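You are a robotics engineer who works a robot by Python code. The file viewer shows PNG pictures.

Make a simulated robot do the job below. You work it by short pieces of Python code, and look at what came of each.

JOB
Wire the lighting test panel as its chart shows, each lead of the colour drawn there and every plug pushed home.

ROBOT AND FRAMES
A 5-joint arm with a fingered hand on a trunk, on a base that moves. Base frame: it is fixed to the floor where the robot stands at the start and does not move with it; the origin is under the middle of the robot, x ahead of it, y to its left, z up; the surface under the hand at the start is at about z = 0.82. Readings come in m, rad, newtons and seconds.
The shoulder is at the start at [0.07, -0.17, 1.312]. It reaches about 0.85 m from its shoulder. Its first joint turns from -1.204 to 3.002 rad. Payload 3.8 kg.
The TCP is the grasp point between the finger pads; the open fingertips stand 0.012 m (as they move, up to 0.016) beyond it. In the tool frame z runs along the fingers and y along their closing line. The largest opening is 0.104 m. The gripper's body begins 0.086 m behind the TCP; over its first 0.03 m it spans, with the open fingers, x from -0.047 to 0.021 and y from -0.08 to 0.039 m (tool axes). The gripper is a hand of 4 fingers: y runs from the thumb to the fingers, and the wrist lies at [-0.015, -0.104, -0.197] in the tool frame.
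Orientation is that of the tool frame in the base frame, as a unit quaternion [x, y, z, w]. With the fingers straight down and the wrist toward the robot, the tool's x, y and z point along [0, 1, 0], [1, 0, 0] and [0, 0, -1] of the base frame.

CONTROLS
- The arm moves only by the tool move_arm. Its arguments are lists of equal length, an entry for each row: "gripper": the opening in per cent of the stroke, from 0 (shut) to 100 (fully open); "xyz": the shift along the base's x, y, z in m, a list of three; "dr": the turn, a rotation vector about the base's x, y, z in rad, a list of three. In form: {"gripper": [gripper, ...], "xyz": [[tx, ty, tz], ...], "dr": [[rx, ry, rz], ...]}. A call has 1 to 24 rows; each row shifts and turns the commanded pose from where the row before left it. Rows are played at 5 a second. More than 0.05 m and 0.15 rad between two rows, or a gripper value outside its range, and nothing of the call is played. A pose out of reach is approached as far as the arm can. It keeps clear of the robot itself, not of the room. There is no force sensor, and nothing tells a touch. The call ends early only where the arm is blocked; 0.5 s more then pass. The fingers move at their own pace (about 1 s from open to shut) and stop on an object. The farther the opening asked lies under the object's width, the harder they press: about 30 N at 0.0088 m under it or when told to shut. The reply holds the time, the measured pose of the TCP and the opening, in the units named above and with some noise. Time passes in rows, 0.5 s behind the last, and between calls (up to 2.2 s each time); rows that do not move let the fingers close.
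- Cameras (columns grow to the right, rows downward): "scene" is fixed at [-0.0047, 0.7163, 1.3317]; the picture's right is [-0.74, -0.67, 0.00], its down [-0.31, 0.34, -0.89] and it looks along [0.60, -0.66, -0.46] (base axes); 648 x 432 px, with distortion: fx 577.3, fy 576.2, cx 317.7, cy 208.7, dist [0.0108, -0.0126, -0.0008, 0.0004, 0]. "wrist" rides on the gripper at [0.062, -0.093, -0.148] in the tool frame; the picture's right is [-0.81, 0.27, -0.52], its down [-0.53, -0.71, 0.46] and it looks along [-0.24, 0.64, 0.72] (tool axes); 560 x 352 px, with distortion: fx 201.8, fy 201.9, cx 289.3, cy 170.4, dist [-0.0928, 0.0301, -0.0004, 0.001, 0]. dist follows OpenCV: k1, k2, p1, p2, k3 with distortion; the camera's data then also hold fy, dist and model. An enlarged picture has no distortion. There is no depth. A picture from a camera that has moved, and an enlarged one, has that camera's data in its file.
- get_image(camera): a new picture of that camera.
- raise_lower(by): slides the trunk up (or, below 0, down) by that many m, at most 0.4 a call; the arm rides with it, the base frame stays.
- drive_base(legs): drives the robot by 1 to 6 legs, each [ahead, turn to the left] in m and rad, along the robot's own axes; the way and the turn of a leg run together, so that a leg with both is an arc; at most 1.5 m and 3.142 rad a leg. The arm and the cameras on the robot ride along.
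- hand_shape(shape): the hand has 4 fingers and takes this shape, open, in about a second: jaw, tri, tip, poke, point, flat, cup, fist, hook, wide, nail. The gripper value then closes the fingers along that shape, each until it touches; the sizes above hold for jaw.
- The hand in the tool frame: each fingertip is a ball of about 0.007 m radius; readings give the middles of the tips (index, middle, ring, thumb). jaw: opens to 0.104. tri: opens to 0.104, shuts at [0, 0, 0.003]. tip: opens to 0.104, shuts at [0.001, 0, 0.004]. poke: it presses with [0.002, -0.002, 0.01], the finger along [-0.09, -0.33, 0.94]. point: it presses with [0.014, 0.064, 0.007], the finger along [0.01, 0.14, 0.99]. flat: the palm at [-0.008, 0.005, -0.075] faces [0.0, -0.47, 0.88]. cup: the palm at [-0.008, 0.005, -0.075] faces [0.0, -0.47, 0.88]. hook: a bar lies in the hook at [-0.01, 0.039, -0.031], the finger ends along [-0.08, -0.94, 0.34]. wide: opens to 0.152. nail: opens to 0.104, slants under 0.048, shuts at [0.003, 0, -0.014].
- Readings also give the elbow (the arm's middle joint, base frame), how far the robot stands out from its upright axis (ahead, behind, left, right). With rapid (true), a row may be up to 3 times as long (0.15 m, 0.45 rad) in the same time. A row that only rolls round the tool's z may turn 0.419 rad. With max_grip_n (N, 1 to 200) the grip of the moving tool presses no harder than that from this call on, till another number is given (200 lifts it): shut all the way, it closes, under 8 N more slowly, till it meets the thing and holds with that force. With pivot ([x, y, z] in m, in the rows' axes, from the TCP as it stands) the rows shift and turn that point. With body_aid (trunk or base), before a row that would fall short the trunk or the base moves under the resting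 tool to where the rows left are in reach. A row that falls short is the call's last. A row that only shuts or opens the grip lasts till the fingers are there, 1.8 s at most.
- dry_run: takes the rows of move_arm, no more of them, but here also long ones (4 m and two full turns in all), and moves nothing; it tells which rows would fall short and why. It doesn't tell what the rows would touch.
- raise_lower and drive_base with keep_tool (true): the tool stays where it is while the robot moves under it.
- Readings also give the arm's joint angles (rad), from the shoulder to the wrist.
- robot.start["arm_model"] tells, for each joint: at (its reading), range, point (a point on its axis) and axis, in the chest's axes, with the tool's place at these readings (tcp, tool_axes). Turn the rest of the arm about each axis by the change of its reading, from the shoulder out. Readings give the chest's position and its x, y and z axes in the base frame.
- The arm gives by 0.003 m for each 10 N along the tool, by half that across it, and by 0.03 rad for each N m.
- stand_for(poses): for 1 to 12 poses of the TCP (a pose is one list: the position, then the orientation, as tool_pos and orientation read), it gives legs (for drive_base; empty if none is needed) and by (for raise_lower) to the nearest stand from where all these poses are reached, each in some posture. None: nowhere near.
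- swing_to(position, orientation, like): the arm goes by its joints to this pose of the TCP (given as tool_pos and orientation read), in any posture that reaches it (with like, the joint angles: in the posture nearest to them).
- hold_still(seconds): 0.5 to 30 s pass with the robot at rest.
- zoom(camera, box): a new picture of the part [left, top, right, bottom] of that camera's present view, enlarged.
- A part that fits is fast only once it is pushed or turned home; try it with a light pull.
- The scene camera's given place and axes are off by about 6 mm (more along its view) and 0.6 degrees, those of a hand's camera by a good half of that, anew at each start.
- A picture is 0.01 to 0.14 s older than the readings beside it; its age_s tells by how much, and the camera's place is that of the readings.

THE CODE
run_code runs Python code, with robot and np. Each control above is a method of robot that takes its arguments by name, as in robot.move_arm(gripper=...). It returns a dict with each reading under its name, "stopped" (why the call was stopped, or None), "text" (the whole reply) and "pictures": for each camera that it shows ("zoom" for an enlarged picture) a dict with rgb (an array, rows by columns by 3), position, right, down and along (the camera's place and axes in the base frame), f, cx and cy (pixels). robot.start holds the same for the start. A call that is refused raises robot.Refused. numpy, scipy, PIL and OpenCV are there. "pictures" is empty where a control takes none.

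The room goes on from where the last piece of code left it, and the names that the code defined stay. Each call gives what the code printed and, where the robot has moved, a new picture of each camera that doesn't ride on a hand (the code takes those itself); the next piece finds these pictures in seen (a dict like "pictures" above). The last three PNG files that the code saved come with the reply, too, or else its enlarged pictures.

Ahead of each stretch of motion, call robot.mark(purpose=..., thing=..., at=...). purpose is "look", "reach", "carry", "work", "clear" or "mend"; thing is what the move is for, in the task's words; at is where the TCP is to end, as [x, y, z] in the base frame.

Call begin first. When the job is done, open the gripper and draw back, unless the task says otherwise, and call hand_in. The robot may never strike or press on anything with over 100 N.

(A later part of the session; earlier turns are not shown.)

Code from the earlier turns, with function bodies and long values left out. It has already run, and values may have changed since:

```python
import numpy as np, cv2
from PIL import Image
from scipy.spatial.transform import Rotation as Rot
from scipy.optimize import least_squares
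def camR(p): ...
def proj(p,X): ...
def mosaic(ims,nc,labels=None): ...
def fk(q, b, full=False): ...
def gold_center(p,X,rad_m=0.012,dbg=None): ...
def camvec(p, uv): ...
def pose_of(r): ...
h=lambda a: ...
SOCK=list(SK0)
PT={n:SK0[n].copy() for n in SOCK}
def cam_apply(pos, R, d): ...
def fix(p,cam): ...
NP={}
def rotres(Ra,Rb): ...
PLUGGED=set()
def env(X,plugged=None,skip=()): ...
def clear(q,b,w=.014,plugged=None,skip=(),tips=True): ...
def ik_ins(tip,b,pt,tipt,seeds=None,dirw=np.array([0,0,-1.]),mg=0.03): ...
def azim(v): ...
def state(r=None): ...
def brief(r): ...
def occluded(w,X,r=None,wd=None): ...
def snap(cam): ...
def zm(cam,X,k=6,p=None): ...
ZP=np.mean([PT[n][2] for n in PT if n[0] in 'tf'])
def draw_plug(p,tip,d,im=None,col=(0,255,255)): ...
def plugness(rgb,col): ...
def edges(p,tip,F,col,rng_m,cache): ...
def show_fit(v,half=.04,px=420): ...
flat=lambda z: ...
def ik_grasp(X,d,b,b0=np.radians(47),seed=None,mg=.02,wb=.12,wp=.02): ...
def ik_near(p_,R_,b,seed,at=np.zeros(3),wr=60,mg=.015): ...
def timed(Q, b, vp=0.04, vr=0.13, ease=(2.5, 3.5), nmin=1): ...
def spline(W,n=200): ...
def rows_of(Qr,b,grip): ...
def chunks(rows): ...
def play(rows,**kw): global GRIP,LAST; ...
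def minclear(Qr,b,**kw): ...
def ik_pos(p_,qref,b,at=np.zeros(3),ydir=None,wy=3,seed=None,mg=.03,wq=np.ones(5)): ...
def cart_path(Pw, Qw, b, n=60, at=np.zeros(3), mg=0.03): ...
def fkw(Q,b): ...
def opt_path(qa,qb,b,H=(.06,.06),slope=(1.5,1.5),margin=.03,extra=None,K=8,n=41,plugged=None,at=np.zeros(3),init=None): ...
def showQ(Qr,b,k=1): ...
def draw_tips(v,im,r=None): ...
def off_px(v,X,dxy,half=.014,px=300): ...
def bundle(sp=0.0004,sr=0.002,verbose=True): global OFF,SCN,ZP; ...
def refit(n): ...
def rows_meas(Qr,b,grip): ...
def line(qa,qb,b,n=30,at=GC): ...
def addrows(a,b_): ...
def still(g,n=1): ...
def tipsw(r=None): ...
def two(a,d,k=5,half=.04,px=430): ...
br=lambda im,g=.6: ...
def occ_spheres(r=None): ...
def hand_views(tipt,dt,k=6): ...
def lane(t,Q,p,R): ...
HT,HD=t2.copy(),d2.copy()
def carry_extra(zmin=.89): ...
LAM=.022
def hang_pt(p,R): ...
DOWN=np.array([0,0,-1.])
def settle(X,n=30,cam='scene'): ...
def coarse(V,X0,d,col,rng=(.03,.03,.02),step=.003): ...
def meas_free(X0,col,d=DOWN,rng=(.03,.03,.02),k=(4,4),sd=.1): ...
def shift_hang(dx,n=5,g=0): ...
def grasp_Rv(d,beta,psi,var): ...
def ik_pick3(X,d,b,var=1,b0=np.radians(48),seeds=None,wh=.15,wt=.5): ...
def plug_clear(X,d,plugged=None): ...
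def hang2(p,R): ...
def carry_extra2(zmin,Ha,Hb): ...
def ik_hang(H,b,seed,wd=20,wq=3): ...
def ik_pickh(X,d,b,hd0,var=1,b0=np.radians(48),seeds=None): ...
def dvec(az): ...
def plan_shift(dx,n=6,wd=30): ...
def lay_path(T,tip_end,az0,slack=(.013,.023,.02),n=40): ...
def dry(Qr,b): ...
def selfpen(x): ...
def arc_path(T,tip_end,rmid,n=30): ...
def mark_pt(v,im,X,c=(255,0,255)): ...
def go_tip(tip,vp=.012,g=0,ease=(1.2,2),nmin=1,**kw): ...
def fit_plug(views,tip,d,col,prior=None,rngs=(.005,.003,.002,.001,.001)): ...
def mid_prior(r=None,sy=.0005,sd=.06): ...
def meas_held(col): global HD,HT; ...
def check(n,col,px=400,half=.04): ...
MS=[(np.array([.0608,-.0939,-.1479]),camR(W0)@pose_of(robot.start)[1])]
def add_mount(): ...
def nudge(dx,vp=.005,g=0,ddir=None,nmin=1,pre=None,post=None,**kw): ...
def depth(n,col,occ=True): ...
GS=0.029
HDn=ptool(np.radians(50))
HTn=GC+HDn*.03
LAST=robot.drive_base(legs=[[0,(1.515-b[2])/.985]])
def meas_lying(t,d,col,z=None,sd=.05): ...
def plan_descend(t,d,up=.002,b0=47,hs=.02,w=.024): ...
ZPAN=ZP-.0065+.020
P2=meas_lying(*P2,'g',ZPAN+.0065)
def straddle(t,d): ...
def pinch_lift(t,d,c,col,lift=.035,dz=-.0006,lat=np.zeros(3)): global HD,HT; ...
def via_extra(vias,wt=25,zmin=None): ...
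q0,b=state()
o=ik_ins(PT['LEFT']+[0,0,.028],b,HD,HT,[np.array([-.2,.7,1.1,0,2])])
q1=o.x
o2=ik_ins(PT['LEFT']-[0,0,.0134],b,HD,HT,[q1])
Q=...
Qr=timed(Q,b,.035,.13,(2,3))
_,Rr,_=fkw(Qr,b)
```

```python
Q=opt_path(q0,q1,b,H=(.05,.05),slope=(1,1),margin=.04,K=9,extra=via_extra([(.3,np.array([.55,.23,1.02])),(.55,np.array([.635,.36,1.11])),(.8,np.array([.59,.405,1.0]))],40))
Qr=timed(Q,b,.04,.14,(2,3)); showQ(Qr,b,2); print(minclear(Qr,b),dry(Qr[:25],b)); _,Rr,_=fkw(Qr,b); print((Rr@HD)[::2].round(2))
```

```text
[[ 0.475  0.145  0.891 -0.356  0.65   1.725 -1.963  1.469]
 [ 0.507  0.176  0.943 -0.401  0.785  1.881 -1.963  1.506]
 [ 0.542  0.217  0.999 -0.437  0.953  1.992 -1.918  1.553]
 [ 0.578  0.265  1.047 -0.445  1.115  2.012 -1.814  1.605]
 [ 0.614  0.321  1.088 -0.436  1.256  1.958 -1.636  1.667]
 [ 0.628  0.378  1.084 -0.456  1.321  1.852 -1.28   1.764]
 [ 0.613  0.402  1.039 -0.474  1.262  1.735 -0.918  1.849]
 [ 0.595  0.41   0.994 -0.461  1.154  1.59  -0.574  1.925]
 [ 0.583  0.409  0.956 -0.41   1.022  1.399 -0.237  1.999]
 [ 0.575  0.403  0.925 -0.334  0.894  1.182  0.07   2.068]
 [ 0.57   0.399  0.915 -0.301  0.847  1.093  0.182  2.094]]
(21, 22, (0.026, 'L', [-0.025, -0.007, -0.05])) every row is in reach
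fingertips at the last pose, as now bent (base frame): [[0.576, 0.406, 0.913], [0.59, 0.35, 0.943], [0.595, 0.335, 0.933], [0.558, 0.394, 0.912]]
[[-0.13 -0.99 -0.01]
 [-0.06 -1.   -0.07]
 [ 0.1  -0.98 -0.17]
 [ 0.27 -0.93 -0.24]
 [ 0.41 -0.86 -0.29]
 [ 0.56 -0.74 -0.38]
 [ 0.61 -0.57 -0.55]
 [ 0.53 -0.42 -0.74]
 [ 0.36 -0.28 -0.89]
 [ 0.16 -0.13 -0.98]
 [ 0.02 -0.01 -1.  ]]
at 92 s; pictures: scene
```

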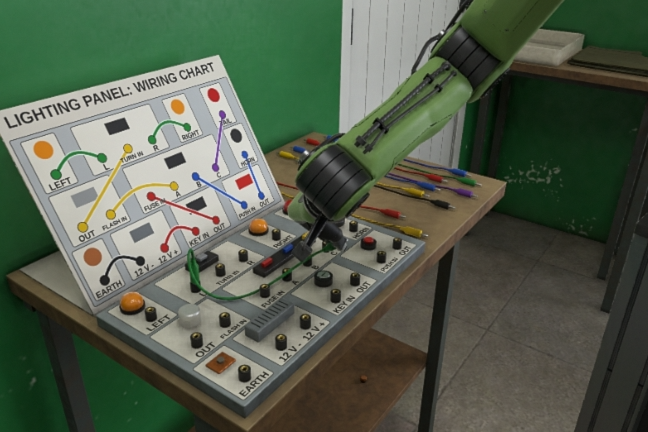

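```python
Q=opt_path(q0,q1,b,H=(.05,.05),slope=(1,1),margin=.04,K=9,extra=via_extra([(.4,np.array([.545,.27,1.02])),(.7,np.array([.585,.39,1.0]))],30))
Qr=timed(Q,b,.04,.14,(2,3)); t=dry(Qr[:25],b); print(minclear(Qr,b),t)
if 'every row' in t:
    play(rows_meas(Qr,b,0)); add_mount(); e=check('LEFT','g')
    a_=np.array(Image.open('m.png')); Image.fromarray(mosaic([a_,zm('scene',np.array([.54,.40,.90]),2.5)['rgb'],snap('wrist')['rgb']],2)).save('m.png')
```

```text
(17, 18, (0.026, 'L', [-0.025, -0.007, -0.05])) every row is in reach
fingertips at the last pose, as now bent (base frame): [[0.576, 0.406, 0.913], [0.59, 0.351, 0.943], [0.595, 0.335, 0.933], [0.558, 0.394, 0.912]]
t 96.0 stop None p [0.5701 0.3992 0.9156] w 0.004 q [-0.309  0.85   1.1    0.183  2.093] b [-0.0003 -0.0017  1.526   1.4114] model err [1.2 1.7 1.1] [-0.2 -0.2  0.1]
held [-0.0217  0.0002  0.0211] [-0.798   0.0164  0.6024] beta 53.0 out 0.5 s 28.0 y 1.1 [(99, 0.04, [-1.3, 0.1]), (24, 0.3, [0.2, -0.1])]
tip-LEFT [ 1.7  0.7 30.7] dir [ 0.016  0.02  -1.   ] tips [0.0009, 0.0098, 0.0042] [-0.0002, -0.0125, 0.0034]
at 96 s; pictures: scene, m.png
```

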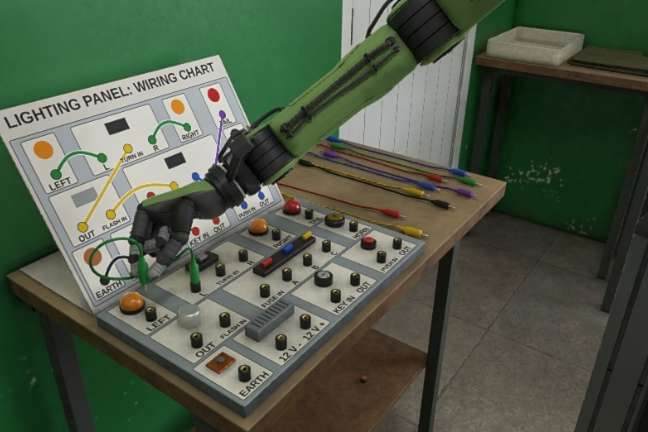

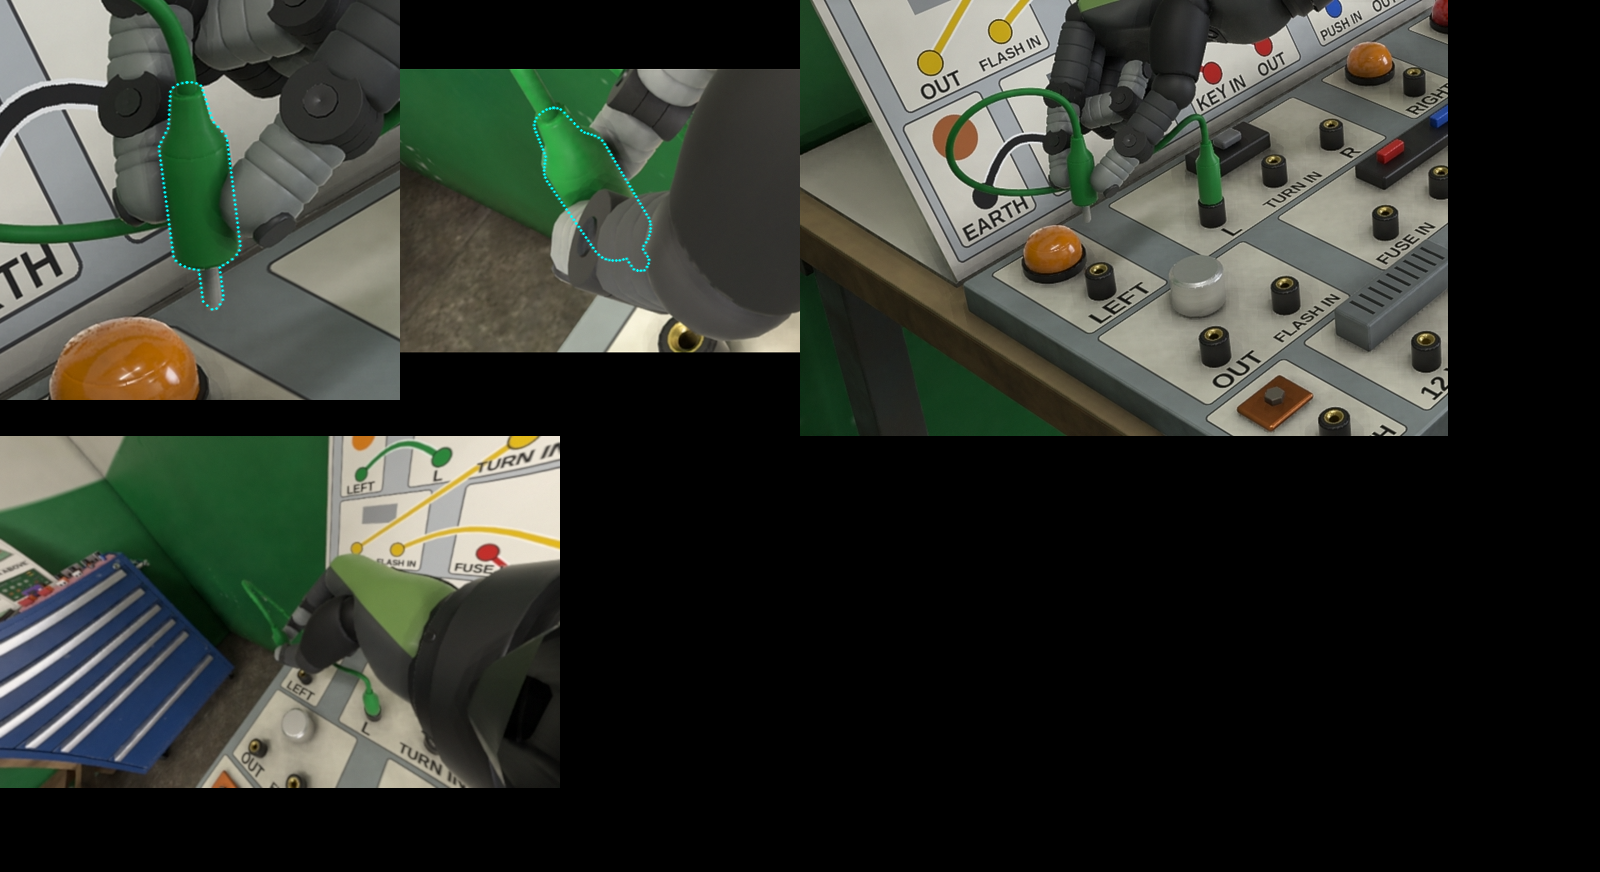

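```python
def mount():
    return np.mean([m[0] for m in MS],0),Rot.from_matrix([m[1] for m in MS]).mean().as_matrix()
def see_sockets(w,maxn=7,skip=()):
    ob={}; cand=[]
    for n in SOCK:
        if n in PLUGGED or n in skip: continue
        X=PT[n]; c=camR(w)@(X-w['position'])
        if c[2]<0.05 or np.hypot(c[0],c[1])/c[2]>1.5: continue
        u,v=proj(w,X)
        if 20<u<540 and 16<v<336 and not occluded(w,X) and (w['position'][2]-X[2])/np.linalg.norm(c)>0.35: cand.append((np.linalg.norm(X-np.array(LAST['tool_pos'])),n,c))
    for _,n,c in sorted(cand,key=lambda a:a[0]):
        zp=zm('wrist',PT[n],6 if c[2]>.2 else 4,w)
        try: g=gold_center(zp,PT[n])
        except Exception: g=None
        if g is not None and np.linalg.norm(g[0]-proj(zp,PT[n]))/zp['f']*c[2]**2/np.linalg.norm(c)<.006: ob[n]=camvec(zp,g[0])
        if len(ob)>=maxn: break
    return ob
WD=np.zeros(6); TOOL=None
def refine():
    # tool pose in the frame of the sockets, from the readings and the sockets that the wrist camera sees
    global WD,TOOL
    raw=add_mount(); w=fix(raw,'wrist'); ob=see_sockets(w); p,R=pose_of(LAST); mp,mR=mount()
    def tool(d):
        pos,Rc=cam_apply(np.array(raw['position']),camR(raw),d); Rt=Rc.T@mR; return pos-Rt@mp,Rt
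    def f(d):
        pos,Rc=cam_apply(w['position'],camR(w),d); r=[d[:3]/.0012,d[3:]/.003]; pt_,Rt=tool(d); r+=[(pt_-p)/.002,rotres(Rt,R)/.004]
        for n,o in ob.items(): c=Rc@(PT[n]-pos); r.append(np.cross(c/np.linalg.norm(c),o)/.0007)
        return np.concatenate(r)
    o=least_squares(f,np.zeros(6),loss='soft_l1',f_scale=2,x_scale=.001); WD=o.x; TOOL=tool(WD); print('refine',list(ob),'cost %.1f'%o.cost,'tool-reading mm',((TOOL[0]-p)*1000).round(1)); return w
def wfix(v):
    q=dict(v); pos,R=cam_apply(v['position'],camR(v),WD); q['position']=pos; q['right'],q['down'],q['along']=R; return q
def hand_views(tipt,dt,k=6):
    w=refine(); p,R=TOOL; X=p+R@(tipt-dt*.026); V=[zm('scene',X,6),wfix(zm('wrist',X,k,w))]
    for v in V: v['T']=(R,p); v['occ']=occ_spheres()
    return V
e=check('LEFT','g')
p,R=pose_of(LAST)
nudge(np.array([-e[0],-e[1],.003-e[2]]),vp=.012,ddir=(DOWN-TOOL[1]@HD)*.7); e=check('LEFT','g',500,.045)
```

```text
refine ['LEFT', 'FOUT'] cost 1.3 tool-reading mm [ 0.6 -0.8  0.7]
held [-0.0211  0.0001  0.0223] [-0.7959  0.0163  0.6052] beta 52.8 out 1.8 s 28.3 y 1.0 [(100, 0.07, [-0.9, 0.3]), (25, 0.18, [0.2, -0.2])]
tip-LEFT [ 1.3  0.9 31. ] dir [ 0.014  0.021 -1.   ] tips [0.0009, 0.0098, 0.0042] [-0.0002, -0.0125, 0.0034]
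t 97.7 stop None p [0.5704 0.3979 0.8867] w 0.004 q [-0.25   0.778  1.016  0.182  2.046] b [-0.0003 -0.0016  1.526   1.4114] model err [ 2.4  2.6 -0.3] [ 1.7 -0.3 -0.8]
refine ['FOUT'] cost 0.7 tool-reading mm [-1.2 -0.1  1.1]
held [-0.0209  0.0002  0.0209] [-0.8059  0.0308  0.5913] beta 53.7 out 1.2 s 27.3 y 0.7 [(96, 0.06, [-0.6, -0.1]), (21, 0.16, [0.1, -0.0])]
tip-LEFT [ 0.1 -1.1  3.8] dir [ 0.025  0.003 -1.   ] tips [0.0009, 0.0098, 0.0042] [-0.0002, -0.0125, 0.0034]
at 98 s; pictures: scene, m.png
```

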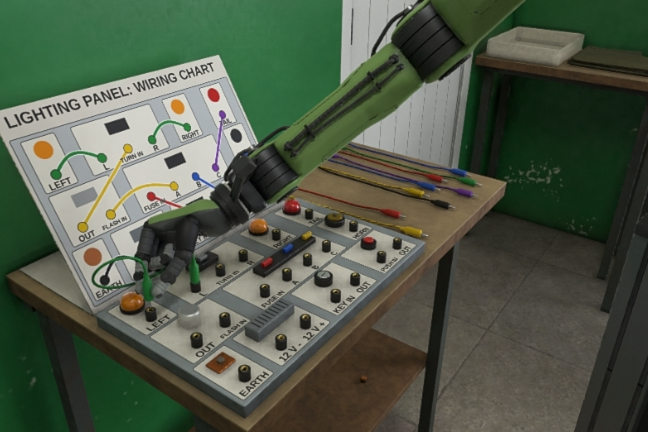

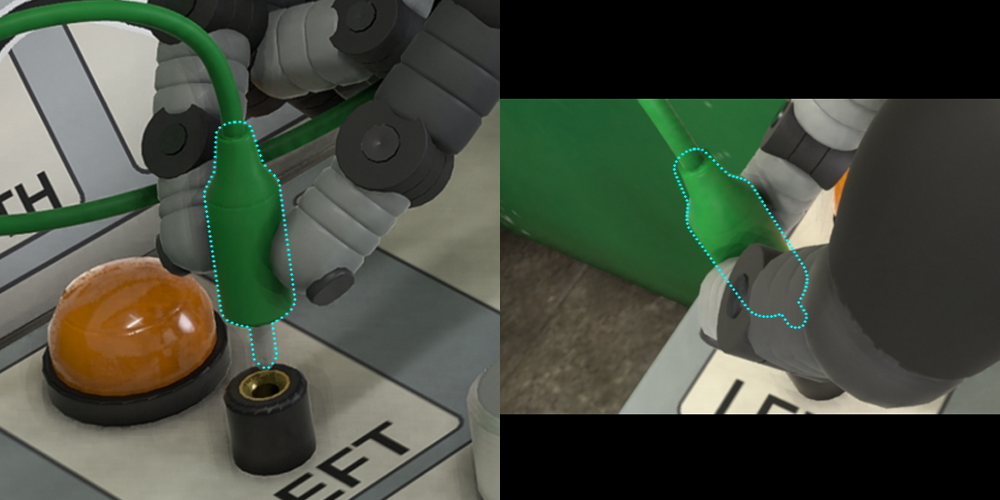

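```python
PUSH={}
def push(n,col,e,extra=.0085):
    robot.mark(purpose='work',thing='plug home into socket '+NAME[n],at=[float(x) for x in np.array(LAST['tool_pos'])-[0,0,e[2]+.0134]])
    z0=np.mean([LAST['tool_pos'][2],TOOL[0][2]]); dz=e[2]+.0134+extra; q0,b=state(); p,R=fk(q0,b); tip=p+R@HT; dd=R@HD+(DOWN-TOOL[1]@HD)*.6
    q1=ik_ins(tip-[e[0],e[1],e[2]+.001],b,HD,HT,[q0],dirw=dd,mg=.01).x; o=ik_ins(tip-[e[0],e[1],dz],b,HD,HT,[q1],dirw=dd,mg=.01)
    if o.cost>.5: print('IK cost',o.cost)
    Q=np.r_[line(q0,q1,b,5,HT),line(q1,o.x,b,12,HT)[1:]]; Qr=timed(Q,b,.0045,.04,(1.2,1.2)); play(rows_of(Qr,b,0))
    v,dp=depth(n,col); moved=z0-LAST['tool_pos'][2]; PUSH[n]=dz-moved; print('hand moved',round(moved*1000,1),'of',round(dz*1000,1),LAST['fingertips'][0],LAST['fingertips'][3])
    Image.fromarray(show_fit(v,.04,420)).save('m.png'); return dp
def pull(n,col,amt=.002):
    robot.mark(purpose='work',thing='light pull on the plug in '+NAME[n],at=[float(x) for x in LAST['tool_pos']])
    nudge(np.array([0,0,PUSH[n]+amt]),vp=.005); v,dp=depth(n,col); Image.fromarray(show_fit(v,.04,420)).save('m.png'); return dp
NAME=dict(LEFT='LEFT',L='L',TURN='TURN IN',R='R',RIGHT='RIGHT',TAIL='TAIL',HORN='HORN',C='C',B='B',A='A',FUSE='FUSE IN',FLASH='FLASH IN',FOUT='OUT of the flasher',EARTH='EARTH',VM='12 V -',VP='12 V +',KIN='KEY IN',KOUT='OUT of the key',PIN='PUSH IN',POUT='OUT of the push button')
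dp=push('LEFT','g',e)
```

```text
t 99.4 stop None p [0.5712 0.3997 0.8688] w 0.0034 q [-0.18   0.723  0.916  0.197  2.011] b [-0.0017 -0.0015  1.5257  1.4127] model err [2.  1.7 0.7] [ 1.8  0.8 -1.6]
LEFT depth mm 13.67 [(97, 0.1, [0.0, -0.0])]
hand moved 18.5 of 25.7 [0.0011, 0.0095, 0.0052] [0.0009, -0.0119, 0.0031]
at 99 s; pictures: scene, m.png
```

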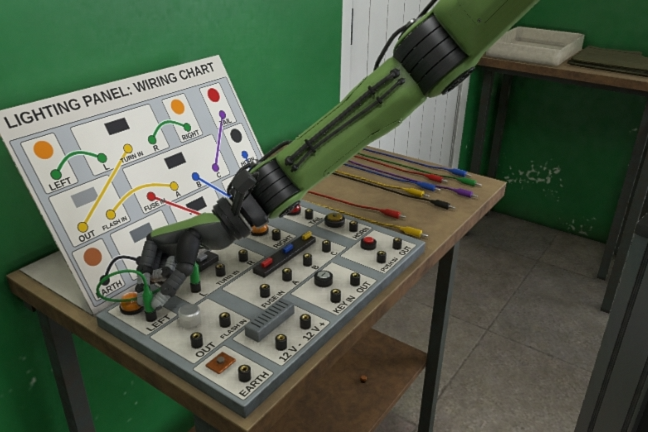

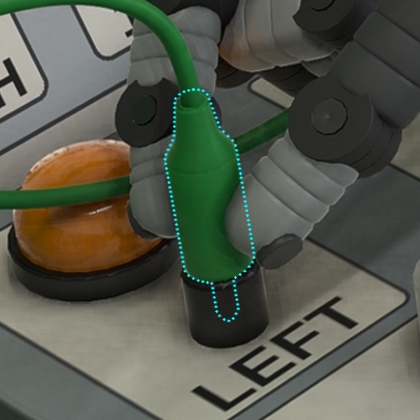

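```python
dp=pull('LEFT','g'); PLUGGED.add('LEFT')
for n in ('y1',): refit(n)
q0,b=state()
for hh in (1.41,1.435,1.46,1.48):
    bb=np.array([0,0,0,hh]); a,d=NP['y1']
    o=ik_pickh(a-d*.03+[0,0,.002],d,bb,.9,b0=np.radians(47)); bb[2]=o.x[5]; print(hh,'y1',round(o.cost,1),o.x[:6].round(2),np.degrees(o.x[6:]).round(1),clear(o.x[:5],bb,.024,skip=['table']))
    o=ik_ins(PT['TURN']-[0,0,.021],bb,HDn,HTn,[np.array([.2,.3,1.2,-.4,1.5])]); print('   TURN',round(o.cost,1),o.x.round(2),round(azim(fk(o.x,bb)[1][:,2])))
    for s in ([-.6,1.5,1.8,.6,2.2],[-.6,1.2,2.3,-1,2.2]):
        o=ik_hang(np.array([.455,.088,ZPAN+.005]),bb,np.array(s),wd=10,wq=1); p,R=fk(o.x,bb); print('   hang',round(o.cost,1),o.x.round(2),(R@HD).round(2),round(azim(R[:,2])))
    o=ik_pickh(np.array([.465,.13,ZPAN+.008]),dvec(-115),bb,1.5,b0=np.radians(47),seeds=[np.r_[s,1.55,.85,0] for s in ([.3,.6,.7,-1.8,1.5],[-.1,.6,1.3,-1.8,1.3])]); print('   pick2',round(o.cost,1),o.x[:6].round(2),np.degrees(o.x[6:]).round(1)); bb[2]=o.x[5]
    o=ik_ins(PT['FOUT']-[0,0,.021],bb,HDn,HTn,[np.array([-.2,.7,1.1,0,2])]); print('   FOUT',round(o.cost,1),o.x.round(2),round(azim(fk(o.x,bb)[1][:,2])),clear(ik_ins(PT['FOUT']-[0,0,.0134],bb,HDn,HTn,[o.x]).x,bb,.02,PLUGGED|{'TURN'},skip=['FOUT']))
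```

```text
t 100.3 stop None p [0.5687 0.3987 0.8702] w 0.0026 q [-0.201  0.735  0.949  0.182  2.025] b [ 0.0008 -0.      1.5262  1.4116] model err [-1.3  0.2 -0.7] [-0.3  1.4  2.4]
LEFT depth mm 13.66 [(98, 0.11, [0.0, -0.0])]
y1 [ 0.4282 -0.0546  0.8261] 189.8 [(121, 0.06, [-0.0, 0.0])]
1.41 y1 2.6 [ 0.45  0.41  0.44 -1.95  1.58  0.91] [37.9  0.2] (0.0034, 'panel', [0.0, -0.025, -0.025])
   TURN 0.0 [ 0.05  0.27  1.23 -0.28  1.42] 86
   hang 0.1 [-0.77  1.65  1.62  0.83  2.14] [-0.  0. -1.] 157
   hang 583.2 [-0.69  2.11  2.48 -0.79  0.5 ] [0.77 0.59 0.24] 13
   pick2 5.3 [-0.18  0.53  1.52 -1.95  1.58  1.4 ] [59.7 -1. ]
   FOUT 0.0 [-0.23  0.56  1.32 -0.12  1.76] 112 (0.0027, 'can', [-0.028, 0.026, -0.036])
1.435 y1 0.0 [ 0.34  0.38  0.65 -1.92  1.7   0.87] [47.  0.] (0.0041, 'panel', [0.0, -0.025, -0.017])
   TURN 0.0 [ 0.12  0.22  1.08 -0.18  1.36] 85
   hang 0.0 [-0.77  1.55  1.7   0.63  2.15] [-0.  0. -1.] 146
   hang 148.9 [-0.75  2.28  2.48 -0.69  0.44] [0.65 0.75 0.15] 17
   pick2 0.0 [-0.08  0.52  1.2  -1.94  1.49  1.5 ] [47.  0.]
   FOUT 0.0 [-0.26  0.61  1.14  0.08  1.81] 117 (0.0027, 'can', [-0.028, 0.026, -0.036])
1.46 y1 0.0 [ 0.45  0.39  0.31 -1.7   1.71  0.92] [47. -0.] (0.0041, 'panel', [0.0, -0.025, -0.017])
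   TURN 0.0 [ 0.13  0.25  0.93 -0.06  1.39] 87
   hang 0.0 [-0.8   1.48  1.65  0.65  2.1 ] [-0.  0. -1.] 146
   hang 140.6 [-0.82  2.17  2.47 -0.79  0.45] [0.72 0.68 0.15] 12
   pick2 0.0 [-0.06  0.5   1.07 -1.84  1.51  1.53] [47. -0.]
   FOUT 0.0 [-0.22  0.58  0.98  0.19  1.78] 118 (0.0027, 'can', [-0.028, 0.026, -0.036])
1.48 y1 0.4 [ 0.51  0.4   0.13 -1.52  1.76  0.95] [50.6 -0.2] (0.0045, 'panel', [0.0, -0.025, -0.017])
   TURN 0.0 [0.17 0.27 0.79 0.05 1.41] 87
   hang 0.1 [-0.81  1.41  1.61  0.65  2.07] [-0. -0. -1.] 144
   hang 130.5 [-0.78  1.68  2.48 -1.27  1.12] [ 0.93 -0.38  0.01] -23
   pick2 0.0 [-0.04  0.49  0.95 -1.75  1.52  1.56] [47. -0.]
   FOUT 0.0 [-0.17  0.56  0.83  0.29  1.76] 118 (0.0027, 'can', [-0.028, 0.026, -0.036])
at 100 s; pictures: scene, m.png
```

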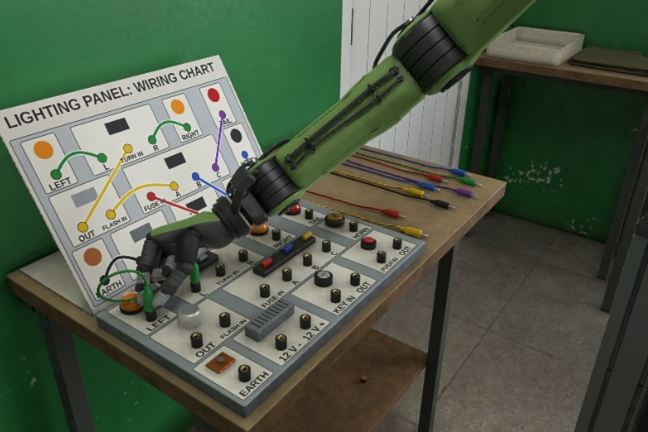

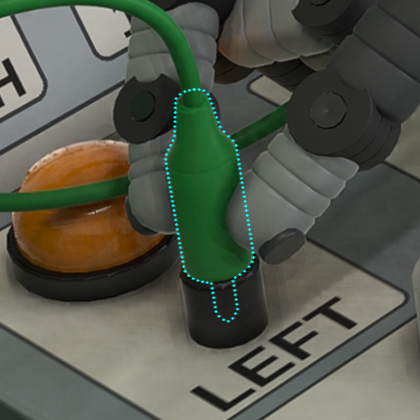

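```python
GS=0.030
def hover_cfg(t,d,b,hd0,b0=47,hz=.06,seeds=None):
    X=t-d*GS+[0,0,.002]; o=ik_pickh(X,d,b,hd0,b0=np.radians(b0),seeds=seeds); bb=np.array([b[0],b[1],o.x[5],b[3]]); qg=o.x[:5]; pg,Rg=fk(qg,bb)
    print('grasp',round(o.cost,1),o.x[:6].round(3),np.degrees(o.x[6:]).round(1),clear(qg,bb,.024,skip=['table'] if X[2]<.835 else ['panel']))
    qh=ik_pos(pg+[0,0,hz],qg,bb,ydir=Rg[:,1],wy=4,mg=.05); print('hover',qh.round(3),np.degrees(rotres(fk(qh,bb)[1],Rg)).round(1)); return qg,qh,bb
def turn_clear(q,b,hd,w=.024):
    c=[clear(q,np.array([b[0],b[1],a,b[3]]),w) for a in np.linspace(b[2],hd,15)]; return min(c,key=lambda x:x[0])
def turn_to(hd):
    global LAST
    LAST=robot.drive_base(legs=[[0,float((hd-state()[1][2])/.992)]]); brief(LAST)
robot.mark(purpose='clear',thing='green plug in socket LEFT',at=[.569,.399,.915])
play(still(19)); LAST=robot.raise_lower(by=0.044); brief(LAST)
q0,b=state(); qg,qh,bb=hover_cfg(*NP['y1'],b,.9,hz=.07)
Q=opt_path(q0,qh,b,H=(.06,.03),slope=(2,1),margin=.06,extra=lambda t,Q,p,R:selfpen(Q)*60); Qr=timed(Q,b,.045,.14,(2,3)); showQ(Qr,b,2); t=dry(Qr[:25],b); print(minclear(Qr,b,w=.024),t,turn_clear(qh,b,bb[2]))
Image.fromarray(zm('scene',np.array([.54,.40,.90]),2.5)['rgb']).save('m.png')
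```

```text
t 101.3 stop None p [0.5682 0.3991 0.8714] w 0.023 q [-0.202  0.735  0.953  0.183  2.025] b [ 0.0006 -0.0005  1.5261  1.4124] model err [-0.4  0.2 -1.1] [-2.   2.4 -0.3]
t 102.5 stop None p [0.5678 0.3999 0.9143] w 0.0224 q [-0.202  0.735  0.951  0.183  2.025] b [0.0016 0.0014 1.526  1.457 ] model err [-2.3 -0.1 -2.3] [ 0.7  2.8 -2.1]
grasp 0.0 [ 0.418  0.381  0.409 -1.756  1.711  0.904] [47. -0.] (0.0041, 'panel', [0.0, -0.025, -0.017])
hover [ 0.558  0.435  0.258 -1.957  1.499] [-1.3 15.7 -2.3]
[[ 0.57   0.4    0.917 -0.202  0.735  0.951  0.183  2.025]
 [ 0.575  0.406  0.931 -0.246  0.786  1.096  0.003  1.968]
 [ 0.591  0.411  0.956 -0.268  0.857  1.303 -0.378  1.852]
 [ 0.614  0.403  0.966 -0.194  0.853  1.373 -0.751  1.744]
 [ 0.63   0.385  0.965 -0.068  0.808  1.336 -1.068  1.652]
 [ 0.632  0.363  0.961  0.076  0.76   1.234 -1.332  1.576]
 [ 0.62   0.34   0.958  0.222  0.716  1.085 -1.551  1.511]
 [ 0.592  0.318  0.954  0.359  0.675  0.899 -1.725  1.457]
 [ 0.551  0.294  0.949  0.478  0.63   0.683 -1.856  1.416]
 [ 0.493  0.268  0.941  0.571  0.57   0.442 -1.945  1.398]
 [ 0.425  0.237  0.917  0.586  0.476  0.264 -1.968  1.45 ]
 [ 0.404  0.227  0.901  0.558  0.435  0.258 -1.957  1.499]]
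(0, 23, (0.0136, 'LEFT', [0.0, -0.019, 0.003])) every row is in reach
fingertips at the last pose, as now bent (base frame): [[0.414, 0.212, 0.898], [0.429, 0.254, 0.933], [0.426, 0.255, 0.951], [0.391, 0.238, 0.899]] (0.0226, 'L', [0.066, -0.103, -0.16])
at 102 s; pictures: scene, m.png
```

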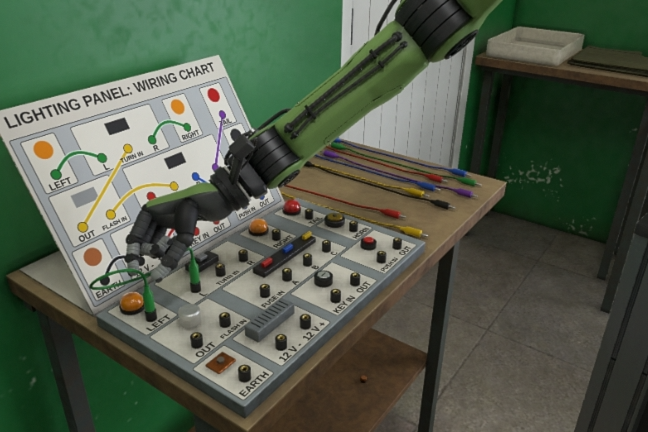

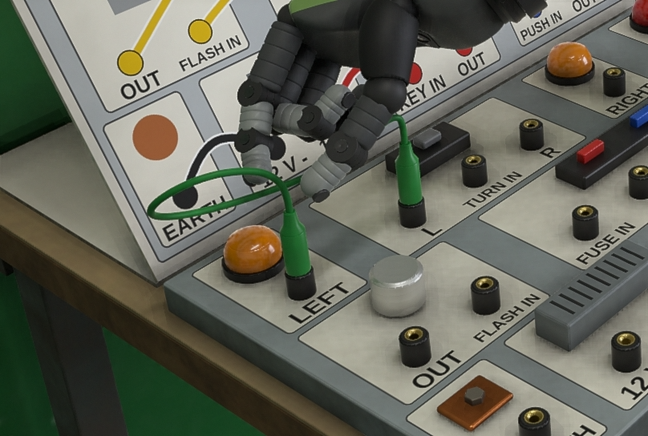

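```python
pg=fk(qg,bb)[0]; qh=ik_pos(pg+[.02,0,.11],qg,bb,mg=.06,wq=np.array([1,1,1.5,1,1])); print(qh)
Q=opt_path(q0,qh,b,H=(.07,.03),slope=(2.5,1),margin=.075,extra=lambda t,Q,p,R:selfpen(Q)*60); Qr=timed(Q,b,.045,.14,(2,3)); showQ(Qr,b,3); t=dry(Qr[:25],b); tc=turn_clear(qh,b,bb[2]); print(minclear(Qr[3:],b,w=.024),t,tc)
if 'every row' in t and tc[0]>.04:
    robot.mark(purpose='reach',thing='plug of the first yellow lead',at=[float(x) for x in pg])
    play(rows_meas(Qr,b,[19,23,23])); turn_to(bb[2]); refine()
    NP['y1']=meas_lying(*NP['y1'],'y',ZP,.005)
    Qr,b,BETA=plan_descend(*NP['y1']); showQ(Qr,b); print(dry(Qr,b),minclear(Qr,b,w=.024,skip=['table']))
```

```text
[ 0.6917  0.4989  0.0949 -1.9471  1.283 ]
[[ 0.57   0.401  0.918 -0.214  0.744  0.987  0.138  2.008]
 [ 0.576  0.41   0.944 -0.267  0.823  1.312 -0.387  1.817]
 [ 0.593  0.414  0.969 -0.104  0.791  1.424 -0.969  1.609]
 [ 0.606  0.399  0.977  0.174  0.717  1.252 -1.405  1.446]
 [ 0.592  0.371  0.98   0.433  0.671  0.938 -1.683  1.33 ]
 [ 0.55   0.33   0.982  0.641  0.642  0.557 -1.856  1.249]
 [ 0.468  0.272  0.97   0.74   0.576  0.181 -1.955  1.231]
 [ 0.42   0.239  0.941  0.692  0.499  0.095 -1.947  1.283]]
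(0, 20, (0.0257, 'LEFT', [0.0, -0.019, 0.003])) every row is in reach
fingertips at the last pose, as now bent (base frame): [[0.429, 0.224, 0.936], [0.45, 0.265, 0.968], [0.451, 0.266, 0.987], [0.407, 0.25, 0.942]] (0.0445, 'L', [0.066, -0.103, -0.16])
t 107.9 stop None p [0.4206 0.2393 0.9398] w 0.0206 q [ 0.691  0.499  0.103 -1.953  1.278] b [0.0012 0.0012 1.526  1.457 ] model err [ 0.5 -1.1 -2. ] [ 3.2  0.3 -0.3]
t 110.2 stop None p [ 0.4801 -0.0513  0.939 ] w 0.0206 q [ 0.693  0.501  0.098 -1.951  1.278] b [0.0011 0.0016 0.9005 1.457 ] model err [-0.8 -0.6 -3.1] [2.  0.3 1.2]
refine ['HORN', 'PIN'] cost 1.2 tool-reading mm [ 0.6 -0.1  0.5]
lying [ 0.4278 -0.0546  0.826 ] az -170.7 el 0.1 moved [-0.4  0.  -0.1] [(120, 0.07, [-0.0, 0.0]), (73, 0.22, [1.1, 0.1])]
grasp 0.0 [ 0.4274  0.3808  0.3928 -1.7494  1.7144] [47.1191 -0.0041] (0.0276, 'TAIL', [0.066, -0.103, -0.16])
rot at 2cm [-0.7339  4.3122 -0.0427]
[[ 0.481 -0.051  0.942  0.693  0.501  0.098 -1.951  1.278]
 [ 0.48  -0.051  0.936  0.678  0.493  0.116 -1.945  1.302]
 [ 0.476 -0.05   0.918  0.633  0.471  0.168 -1.927  1.374]
 [ 0.472 -0.05   0.901  0.588  0.45   0.221 -1.906  1.444]
 [ 0.468 -0.05   0.884  0.544  0.431  0.274 -1.883  1.513]
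 [ 0.464 -0.05   0.868  0.501  0.413  0.327 -1.857  1.581]
 [ 0.461 -0.05   0.853  0.46   0.397  0.376 -1.83   1.644]
 [ 0.46  -0.05   0.84   0.44   0.387  0.389 -1.786  1.686]
 [ 0.46  -0.05   0.833  0.43   0.382  0.392 -1.758  1.708]
 [ 0.46  -0.05   0.831  0.427  0.381  0.393 -1.749  1.714]]
every row is in reach
fingertips at the last pose, as now bent (base frame): [[0.46, -0.07, 0.829], [0.484, -0.042, 0.872], [0.477, -0.04, 0.889], [0.454, -0.031, 0.83]] (9, 10, (0.0044, 'panel', [0.0, -0.025, -0.017]))
at 110 s; pictures: scene, m.png
```

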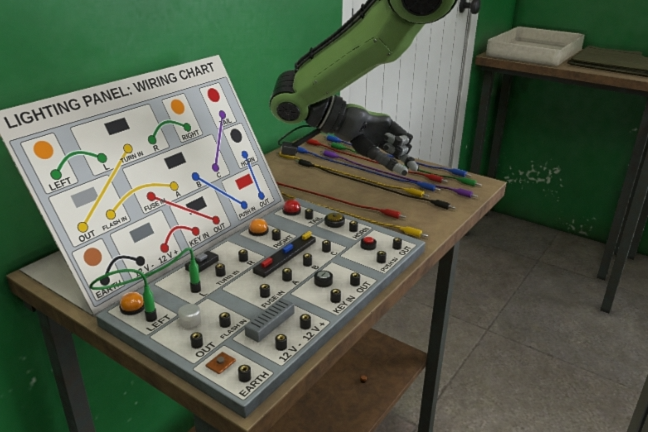

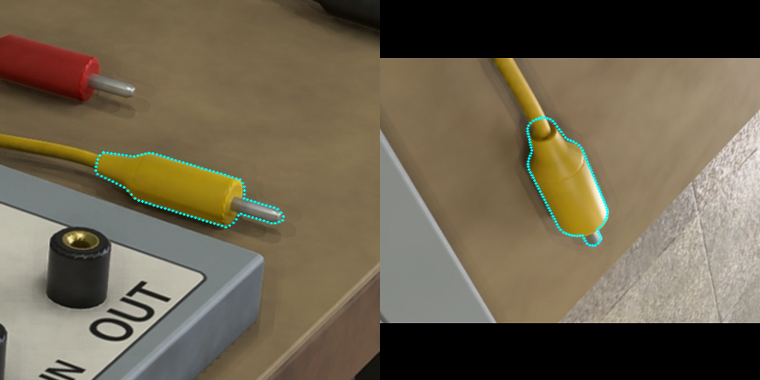

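```python
play(rows_meas(Qr,b,23))
def straddle(t,d,px=340):
    refine(); p,R=TOOL; T_=np.array([p+R@np.array(LAST['fingertips'][i]) for i in (0,3)]); c=T_.mean(0)-(t-d*GS); y=np.cross([0,0,1.],d); y/=np.linalg.norm(y)
    print('centre along/side/up mm',(np.array([c@d,c@y,c[2]])*1000).round(1),'tips z',T_[:,2],'w',LAST['width']); two(t,d,px=px); return c
c=straddle(*NP['y1'])
```

```text
t 112.3 stop None p [ 0.4588 -0.0498  0.8311] w 0.0206 q [ 0.426  0.382  0.403 -1.761  1.714] b [0.0001 0.0006 0.9012 1.4567] model err [-1.1 -0.1 -1.4] [0.1 0.8 1.9]
refine [] cost 0.5 tool-reading mm [ 0.8 -0.9 -0.4]
centre along/side/up mm [0.5 0.5 1.4] tips z [0.8271 0.8278] w 0.0206
at 112 s; pictures: scene, m.png
```

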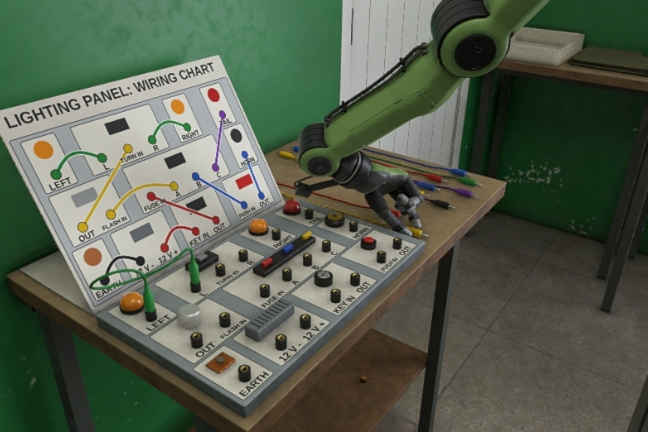

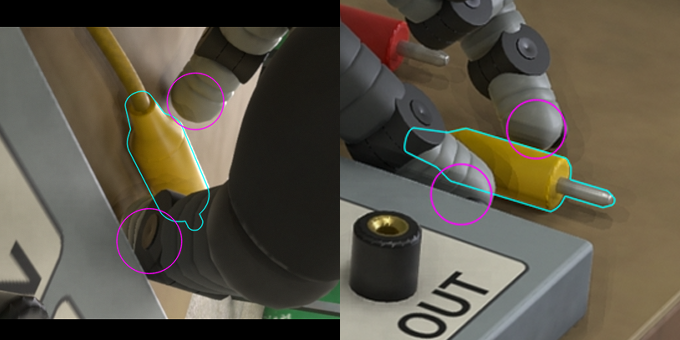

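```python
robot.mark(purpose='carry',thing='first yellow lead',at=[.50,.07,1.15])
pinch_lift(*NP['y1'],c,'y',dz=0,lat=np.array([.005,-.003,0]))
def hang_pt(p,R):
    dw=R@HD; side=R@np.cross([0,1.,0],HD); thumb=-R[...,:,1]; hz=-dw+side*.6+thumb*.45*np.clip(-dw[...,2:3],0,1); hz[...,2]=0; hz=hz/np.maximum(np.linalg.norm(hz,axis=-1,keepdims=True),1e-6)
    ex=p+R@(HT-HD*.052); th=np.arccos(np.clip(dw[...,2],-1,1))
    H=ex+hz*(2*LAM*np.sin(th/2))[...,None]; H[...,2]=ex[...,2]-.343+2*.029*(1-np.cos(th/2)); return H
hang2=hang_pt
def lift_extra(lane0,lane1,Hb,zmin=.89,xo=None):
    ld=(lane1-lane0)[:2]; ld=ld/np.linalg.norm(ld); ln=np.array([-ld[1],ld[0]])
    def ex(t,Q,p,R):
        H=hang_pt(p,R); off=(H[:,:2]-lane0[:2])@ln; db=np.linalg.norm(H[:,:2]-Hb[:2],axis=1); D=env(np.c_[H[:,:2],np.maximum(H[:,2],.86)+.02])
        low=1/(1+np.exp(np.clip((H[:,2]-.855)/.008,-30,30))); dR=Rot.from_matrix(R[1:]@R[:-1].transpose(0,2,1)).as_rotvec(); dw=R@HD
        onp=1/(1+np.exp(np.clip(-(H[:,1]+.025)/.008,-30,30)))*(t>.3)
        r=[off*low*30,np.maximum(0,np.minimum(zmin,Hb[2]+db*.7)-H[:,2])*onp*60,np.maximum(0,.05-D['chart'])*40,dR.ravel()*5,np.maximum(0,dw[:,2]-.1)*4,np.maximum(0,np.abs(R[:,2,1])-.45)*4,selfpen(Q)*60,np.maximum(0,p[0,2]+.35*t-.01-p[:,2])*20*(t<.6)]
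        if xo: r.append(((H[:,0]-xo)*np.exp(-((H[:,2]-.815)/.03)**2))*8)
        return np.concatenate(r)
    return ex
q0,b=state(); T1=np.array([.452,.086,ZPAN]); Hb=T1+[0,0,.035]
o=ik_hang(Hb,b,np.array([-.8,1.48,1.65,.65,2.1]),wd=10,wq=1); q1=o.x; print(o.cost,q1,fk(q1,b)[0])
a,d=NP['y1']; ex=lift_extra(a,a-d*.39+[0,-.02,0],Hb,xo=.58)
best=None
for mid in ([-.3,1.1,2.1,-1.5,1.5],[-.5,.9,2.0,-.6,2.0]):
    Q=opt_path(q0,q1,b,H=(0,0),slope=(0,0),extra=ex,K=9,init=spline([q0,np.array(mid),q1],30)); Qr=timed(Q,b,.04,.14,(1.5,4)); pp,Rr,_=fkw(Qr,b)
    print(len(Qr)); print(np.c_[pp,Qr,hang_pt(pp,Rr),Rr@HD].round(2)[::2])
```

```text
t 113.1 stop None p [ 0.4603 -0.0501  0.8314] w 0.0001 q [ 0.424  0.382  0.41  -1.768  1.716] b [0.0002 0.0006 0.9012 1.4567] model err [ 0.2 -0.7 -2. ] [0.7 0.8 3.8]
[0.0013 0.0111 0.0068] [ 0.0005 -0.0132  0.004 ]
t 114.7 stop None p [ 0.4653 -0.0534  0.8664] w 0.0029 q [ 0.466  0.41   0.4   -1.902  1.698] b [0.0003 0.0006 0.9013 1.4567] model err [ 0.  -2.  -1.3] [-2.1  0.7  0.4]
refine [] cost 0.1 tool-reading mm [-0.1  0.4  0.2]
held [-0.0199 -0.0012  0.0258] [-0.7128  0.0169  0.7012] beta 45.5 out 0.9 s 30.3 y 0.4 [(50, 0.07, [-0.2, 0.6]), (46, 0.13, [0.2, -0.1])]
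[0.0012, 0.009, 0.0048] [0.0009, -0.0133, 0.0031]
0.03045129702491497 [-0.7871  1.7168  1.6765  0.6931  2.064 ] [0.4994 0.0968 1.1399]
32
[[ 0.47 -0.05  0.87  0.47  0.41  0.4  -1.9   1.7   0.51 -0.04  0.54 -0.99 -0.12  0.05]
 [ 0.51 -0.05  0.88  0.38  0.45  0.66 -1.95  1.71  0.56 -0.04  0.55 -0.98 -0.18 -0.09]
 [ 0.56 -0.05  0.91  0.25  0.53  1.04 -1.97  1.74  0.61 -0.03  0.6  -0.91 -0.28 -0.32]
 [ 0.6  -0.06  0.97  0.11  0.63  1.39 -1.98  1.8   0.65 -0.03  0.66 -0.76 -0.37 -0.53]
 [ 0.63 -0.08  1.03 -0.03  0.79  1.67 -1.97  1.9   0.68 -0.04  0.74 -0.57 -0.45 -0.68]
 [ 0.66 -0.09  1.11 -0.17  0.98  1.88 -1.95  2.02  0.69 -0.04  0.81 -0.35 -0.54 -0.77]
 [ 0.68 -0.08  1.17 -0.32  1.19  2.04 -1.87  2.16  0.69 -0.02  0.88 -0.09 -0.61 -0.79]
 [ 0.68 -0.03  1.19 -0.43  1.36  2.13 -1.69  2.26  0.69  0.03  0.9   0.12 -0.59 -0.79]
 [ 0.68  0.02  1.19 -0.49  1.45  2.14 -1.43  2.3   0.67  0.08  0.9   0.24 -0.51 -0.83]
 [ 0.67  0.08  1.18 -0.52  1.5   2.11 -1.13  2.31  0.65  0.13  0.9   0.3  -0.39 -0.87]
 [ 0.66  0.12  1.17 -0.54  1.55  2.05 -0.81  2.3   0.62  0.16  0.89  0.31 -0.26 -0.91]
 [ 0.63  0.15  1.17 -0.56  1.6   1.97 -0.47  2.29  0.59  0.18  0.89  0.29 -0.16 -0.94]
 [ 0.6   0.16  1.17 -0.59  1.64  1.89 -0.12  2.26  0.55  0.18  0.89  0.24 -0.07 -0.97]
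 [ 0.57  0.15  1.16 -0.64  1.68  1.8   0.22  2.21  0.51  0.16  0.89  0.16 -0.01 -0.99]
 [ 0.53  0.12  1.15 -0.71  1.7   1.72  0.52  2.13  0.48  0.12  0.88  0.06  0.01 -1.  ]
 [ 0.5   0.1   1.14 -0.78  1.72  1.68  0.68  2.07  0.45  0.09  0.88  0.01  0.   -1.  ]]
35
[[ 0.47 -0.05  0.87  0.47  0.41  0.4  -1.9   1.7   0.51 -0.04  0.54 -0.99 -0.12  0.05]
 [ 0.51 -0.05  0.89  0.48  0.46  0.5  -1.94  1.69  0.56 -0.04  0.56 -0.99 -0.13 -0.04]
 [ 0.58 -0.05  0.93  0.49  0.55  0.66 -1.96  1.69  0.63 -0.04  0.61 -0.97 -0.15 -0.2 ]
 [ 0.64 -0.05  0.98  0.5   0.63  0.81 -1.96  1.69  0.69 -0.03  0.67 -0.91 -0.17 -0.37]
 [ 0.7  -0.05  1.03  0.51  0.71  0.97 -1.94  1.7   0.75 -0.02  0.73 -0.81 -0.19 -0.55]
 [ 0.75 -0.04  1.09  0.52  0.78  1.13 -1.89  1.73  0.8  -0.01  0.8  -0.66 -0.21 -0.72]
 [ 0.79 -0.02  1.15  0.49  0.84  1.3  -1.79  1.78  0.83  0.01  0.87 -0.44 -0.23 -0.87]
 [ 0.81  0.01  1.19  0.42  0.88  1.46 -1.63  1.83  0.84  0.05  0.92 -0.21 -0.24 -0.95]
 [ 0.81  0.05  1.21  0.29  0.92  1.6  -1.43  1.89  0.82  0.1   0.93  0.01 -0.23 -0.97]
 [ 0.79  0.09  1.21  0.14  0.95  1.74 -1.21  1.94  0.78  0.14  0.94  0.17 -0.18 -0.97]
 [ 0.75  0.13  1.21 -0.02  1.02  1.85 -0.98  1.99  0.72  0.17  0.94  0.29 -0.09 -0.95]
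 [ 0.7   0.16  1.22 -0.16  1.13  1.92 -0.74  2.05  0.66  0.19  0.94  0.35 -0.   -0.94]
 [ 0.66  0.18  1.21 -0.29  1.26  1.95 -0.48  2.09  0.61  0.2   0.93  0.35  0.07 -0.94]
 [ 0.62  0.18  1.2  -0.4   1.38  1.91 -0.18  2.13  0.56  0.2   0.92  0.29  0.12 -0.95]
 [ 0.58  0.17  1.18 -0.51  1.5   1.83  0.13  2.14  0.53  0.17  0.91  0.2   0.13 -0.97]
 [ 0.54  0.14  1.16 -0.63  1.61  1.76  0.43  2.12  0.49  0.14  0.89  0.1   0.09 -0.99]
 [ 0.51  0.11  1.15 -0.74  1.69  1.7   0.63  2.08  0.46  0.1   0.88  0.03  0.03 -1.  ]
 [ 0.5   0.1   1.14 -0.79  1.72  1.68  0.69  2.06  0.45  0.09  0.87 -0.    0.   -1.  ]]
at 115 s; pictures: scene, m.png
```

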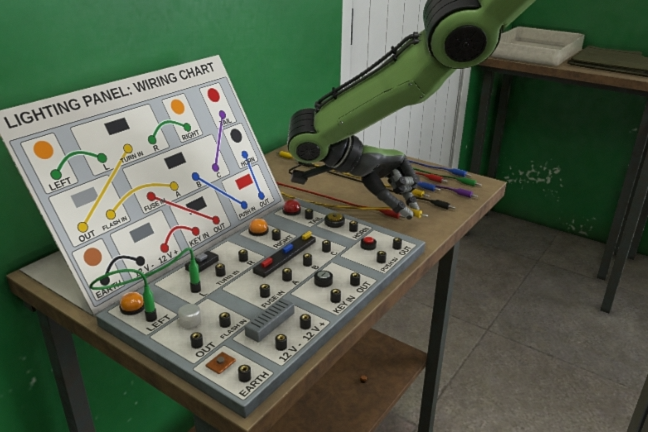

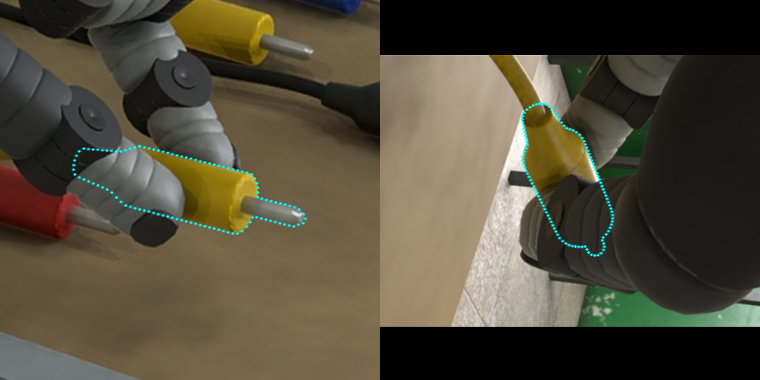

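```python
def with_(ex,*more):
    return lambda t,Q,p,R: np.concatenate([ex(t,Q,p,R)]+[m(t,Q,p,R) for m in more])
xcap=lambda xm:(lambda t,Q,p,R:np.maximum(0,hang_pt(p,R)[:,0]-xm)*45)
ycap=lambda ym:(lambda t,Q,p,R:np.maximum(0,hang_pt(p,R)[:,1]-ym)*25)
ex=with_(lift_extra(a,a-d*.39+[0,-.035,0],Hb,zmin=.90),xcap(.62),ycap(.11))
Q=opt_path(q0,q1,b,H=(0,0),slope=(0,0),extra=ex,K=9,init=spline([q0,np.array([-.4,1.2,2.2,-1.5,2.0]),q1],30))
def lift_speed(Q,b,v=.04,vs=.02):
    pp,Rr,_=fkw(Q,b); Hz=hang_pt(pp,Rr)[:,2]; return v-(v-vs)*np.exp(-((Hz-.815)/.035)**2)
Qr=timed(Q,b,lift_speed(Q,b),.14,(1.5,4)); pp,Rr,_=fkw(Qr,b)
print(len(Qr)); print(np.c_[pp,Qr,hang_pt(pp,Rr),Rr@HD].round(2)[::2])
def dryall(Qr,b):
    t=dry(Qr[:25],b)
    if len(Qr)>25 and 'every row' in t:
        idx=np.unique(np.r_[np.linspace(0,23,25-(len(Qr)-24)).round().astype(int),np.arange(24,len(Qr))]) if len(Qr)<44 else np.linspace(0,len(Qr)-1,25).round().astype(int); t=dry(Qr[idx],b)
    return t.split('\n')[0]
print(dryall(Qr,b),minclear(Qr,b))
```

```text
36
[[ 0.47 -0.05  0.87  0.47  0.41  0.4  -1.9   1.7   0.51 -0.04  0.54 -0.99 -0.12  0.05]
 [ 0.5  -0.06  0.88  0.37  0.46  0.66 -1.95  1.59  0.55 -0.05  0.55 -0.97 -0.24 -0.01]
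 [ 0.54 -0.07  0.91  0.21  0.54  1.04 -1.97  1.46  0.59 -0.04  0.59 -0.88 -0.45 -0.13]
 [ 0.57 -0.08  0.96  0.07  0.63  1.39 -1.98  1.34  0.61 -0.04  0.64 -0.73 -0.65 -0.23]
 [ 0.59 -0.09  1.02 -0.07  0.77  1.68 -1.98  1.25  0.62 -0.05  0.7  -0.52 -0.81 -0.27]
 [ 0.61 -0.1   1.08 -0.2   0.93  1.93 -1.98  1.19  0.62 -0.05  0.76 -0.28 -0.93 -0.23]
 [ 0.61 -0.1   1.14 -0.3   1.09  2.09 -1.98  1.17  0.62 -0.05  0.81 -0.09 -0.98 -0.15]
 [ 0.62 -0.09  1.18 -0.39  1.25  2.21 -1.97  1.18  0.62 -0.04  0.85  0.08 -0.99 -0.07]
 [ 0.63 -0.05  1.23 -0.47  1.46  2.32 -1.87  1.22  0.62 -0.    0.89  0.33 -0.94  0.01]
 [ 0.64  0.01  1.23 -0.5   1.58  2.33 -1.62  1.29  0.62  0.05  0.91  0.57 -0.82 -0.04]
 [ 0.66  0.07  1.22 -0.5   1.64  2.25 -1.27  1.36  0.62  0.11  0.9   0.73 -0.66 -0.18]
 [ 0.67  0.11  1.21 -0.49  1.66  2.11 -0.89  1.45  0.63  0.15  0.9   0.81 -0.47 -0.33]
 [ 0.68  0.14  1.2  -0.5   1.69  1.95 -0.5   1.54  0.63  0.16  0.89  0.82 -0.29 -0.49]
 [ 0.67  0.15  1.2  -0.52  1.71  1.79 -0.11  1.65  0.62  0.16  0.9   0.75 -0.13 -0.65]
 [ 0.64  0.14  1.19 -0.56  1.72  1.67  0.24  1.78  0.59  0.14  0.9   0.6   0.01 -0.8 ]
 [ 0.59  0.13  1.18 -0.62  1.73  1.64  0.49  1.9   0.54  0.12  0.9   0.38  0.07 -0.92]
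 [ 0.53  0.11  1.16 -0.71  1.72  1.65  0.64  2.01  0.48  0.1   0.89  0.14  0.05 -0.99]
 [ 0.5   0.1   1.14 -0.78  1.72  1.67  0.69  2.06  0.46  0.09  0.88  0.01  0.01 -1.  ]]
would fall short: row 12 (row 12: the arm can't take that pose from this posture; short by 0.026 m and 0.192 rad; another posture of the arm reaches the last pose; with body_aid the robot looks for a place from which the rows are in reach) (0, 36, (0.0293, 'panel', [0.0, -0.014, 0.003]))
at 115 s; pictures: scene
```

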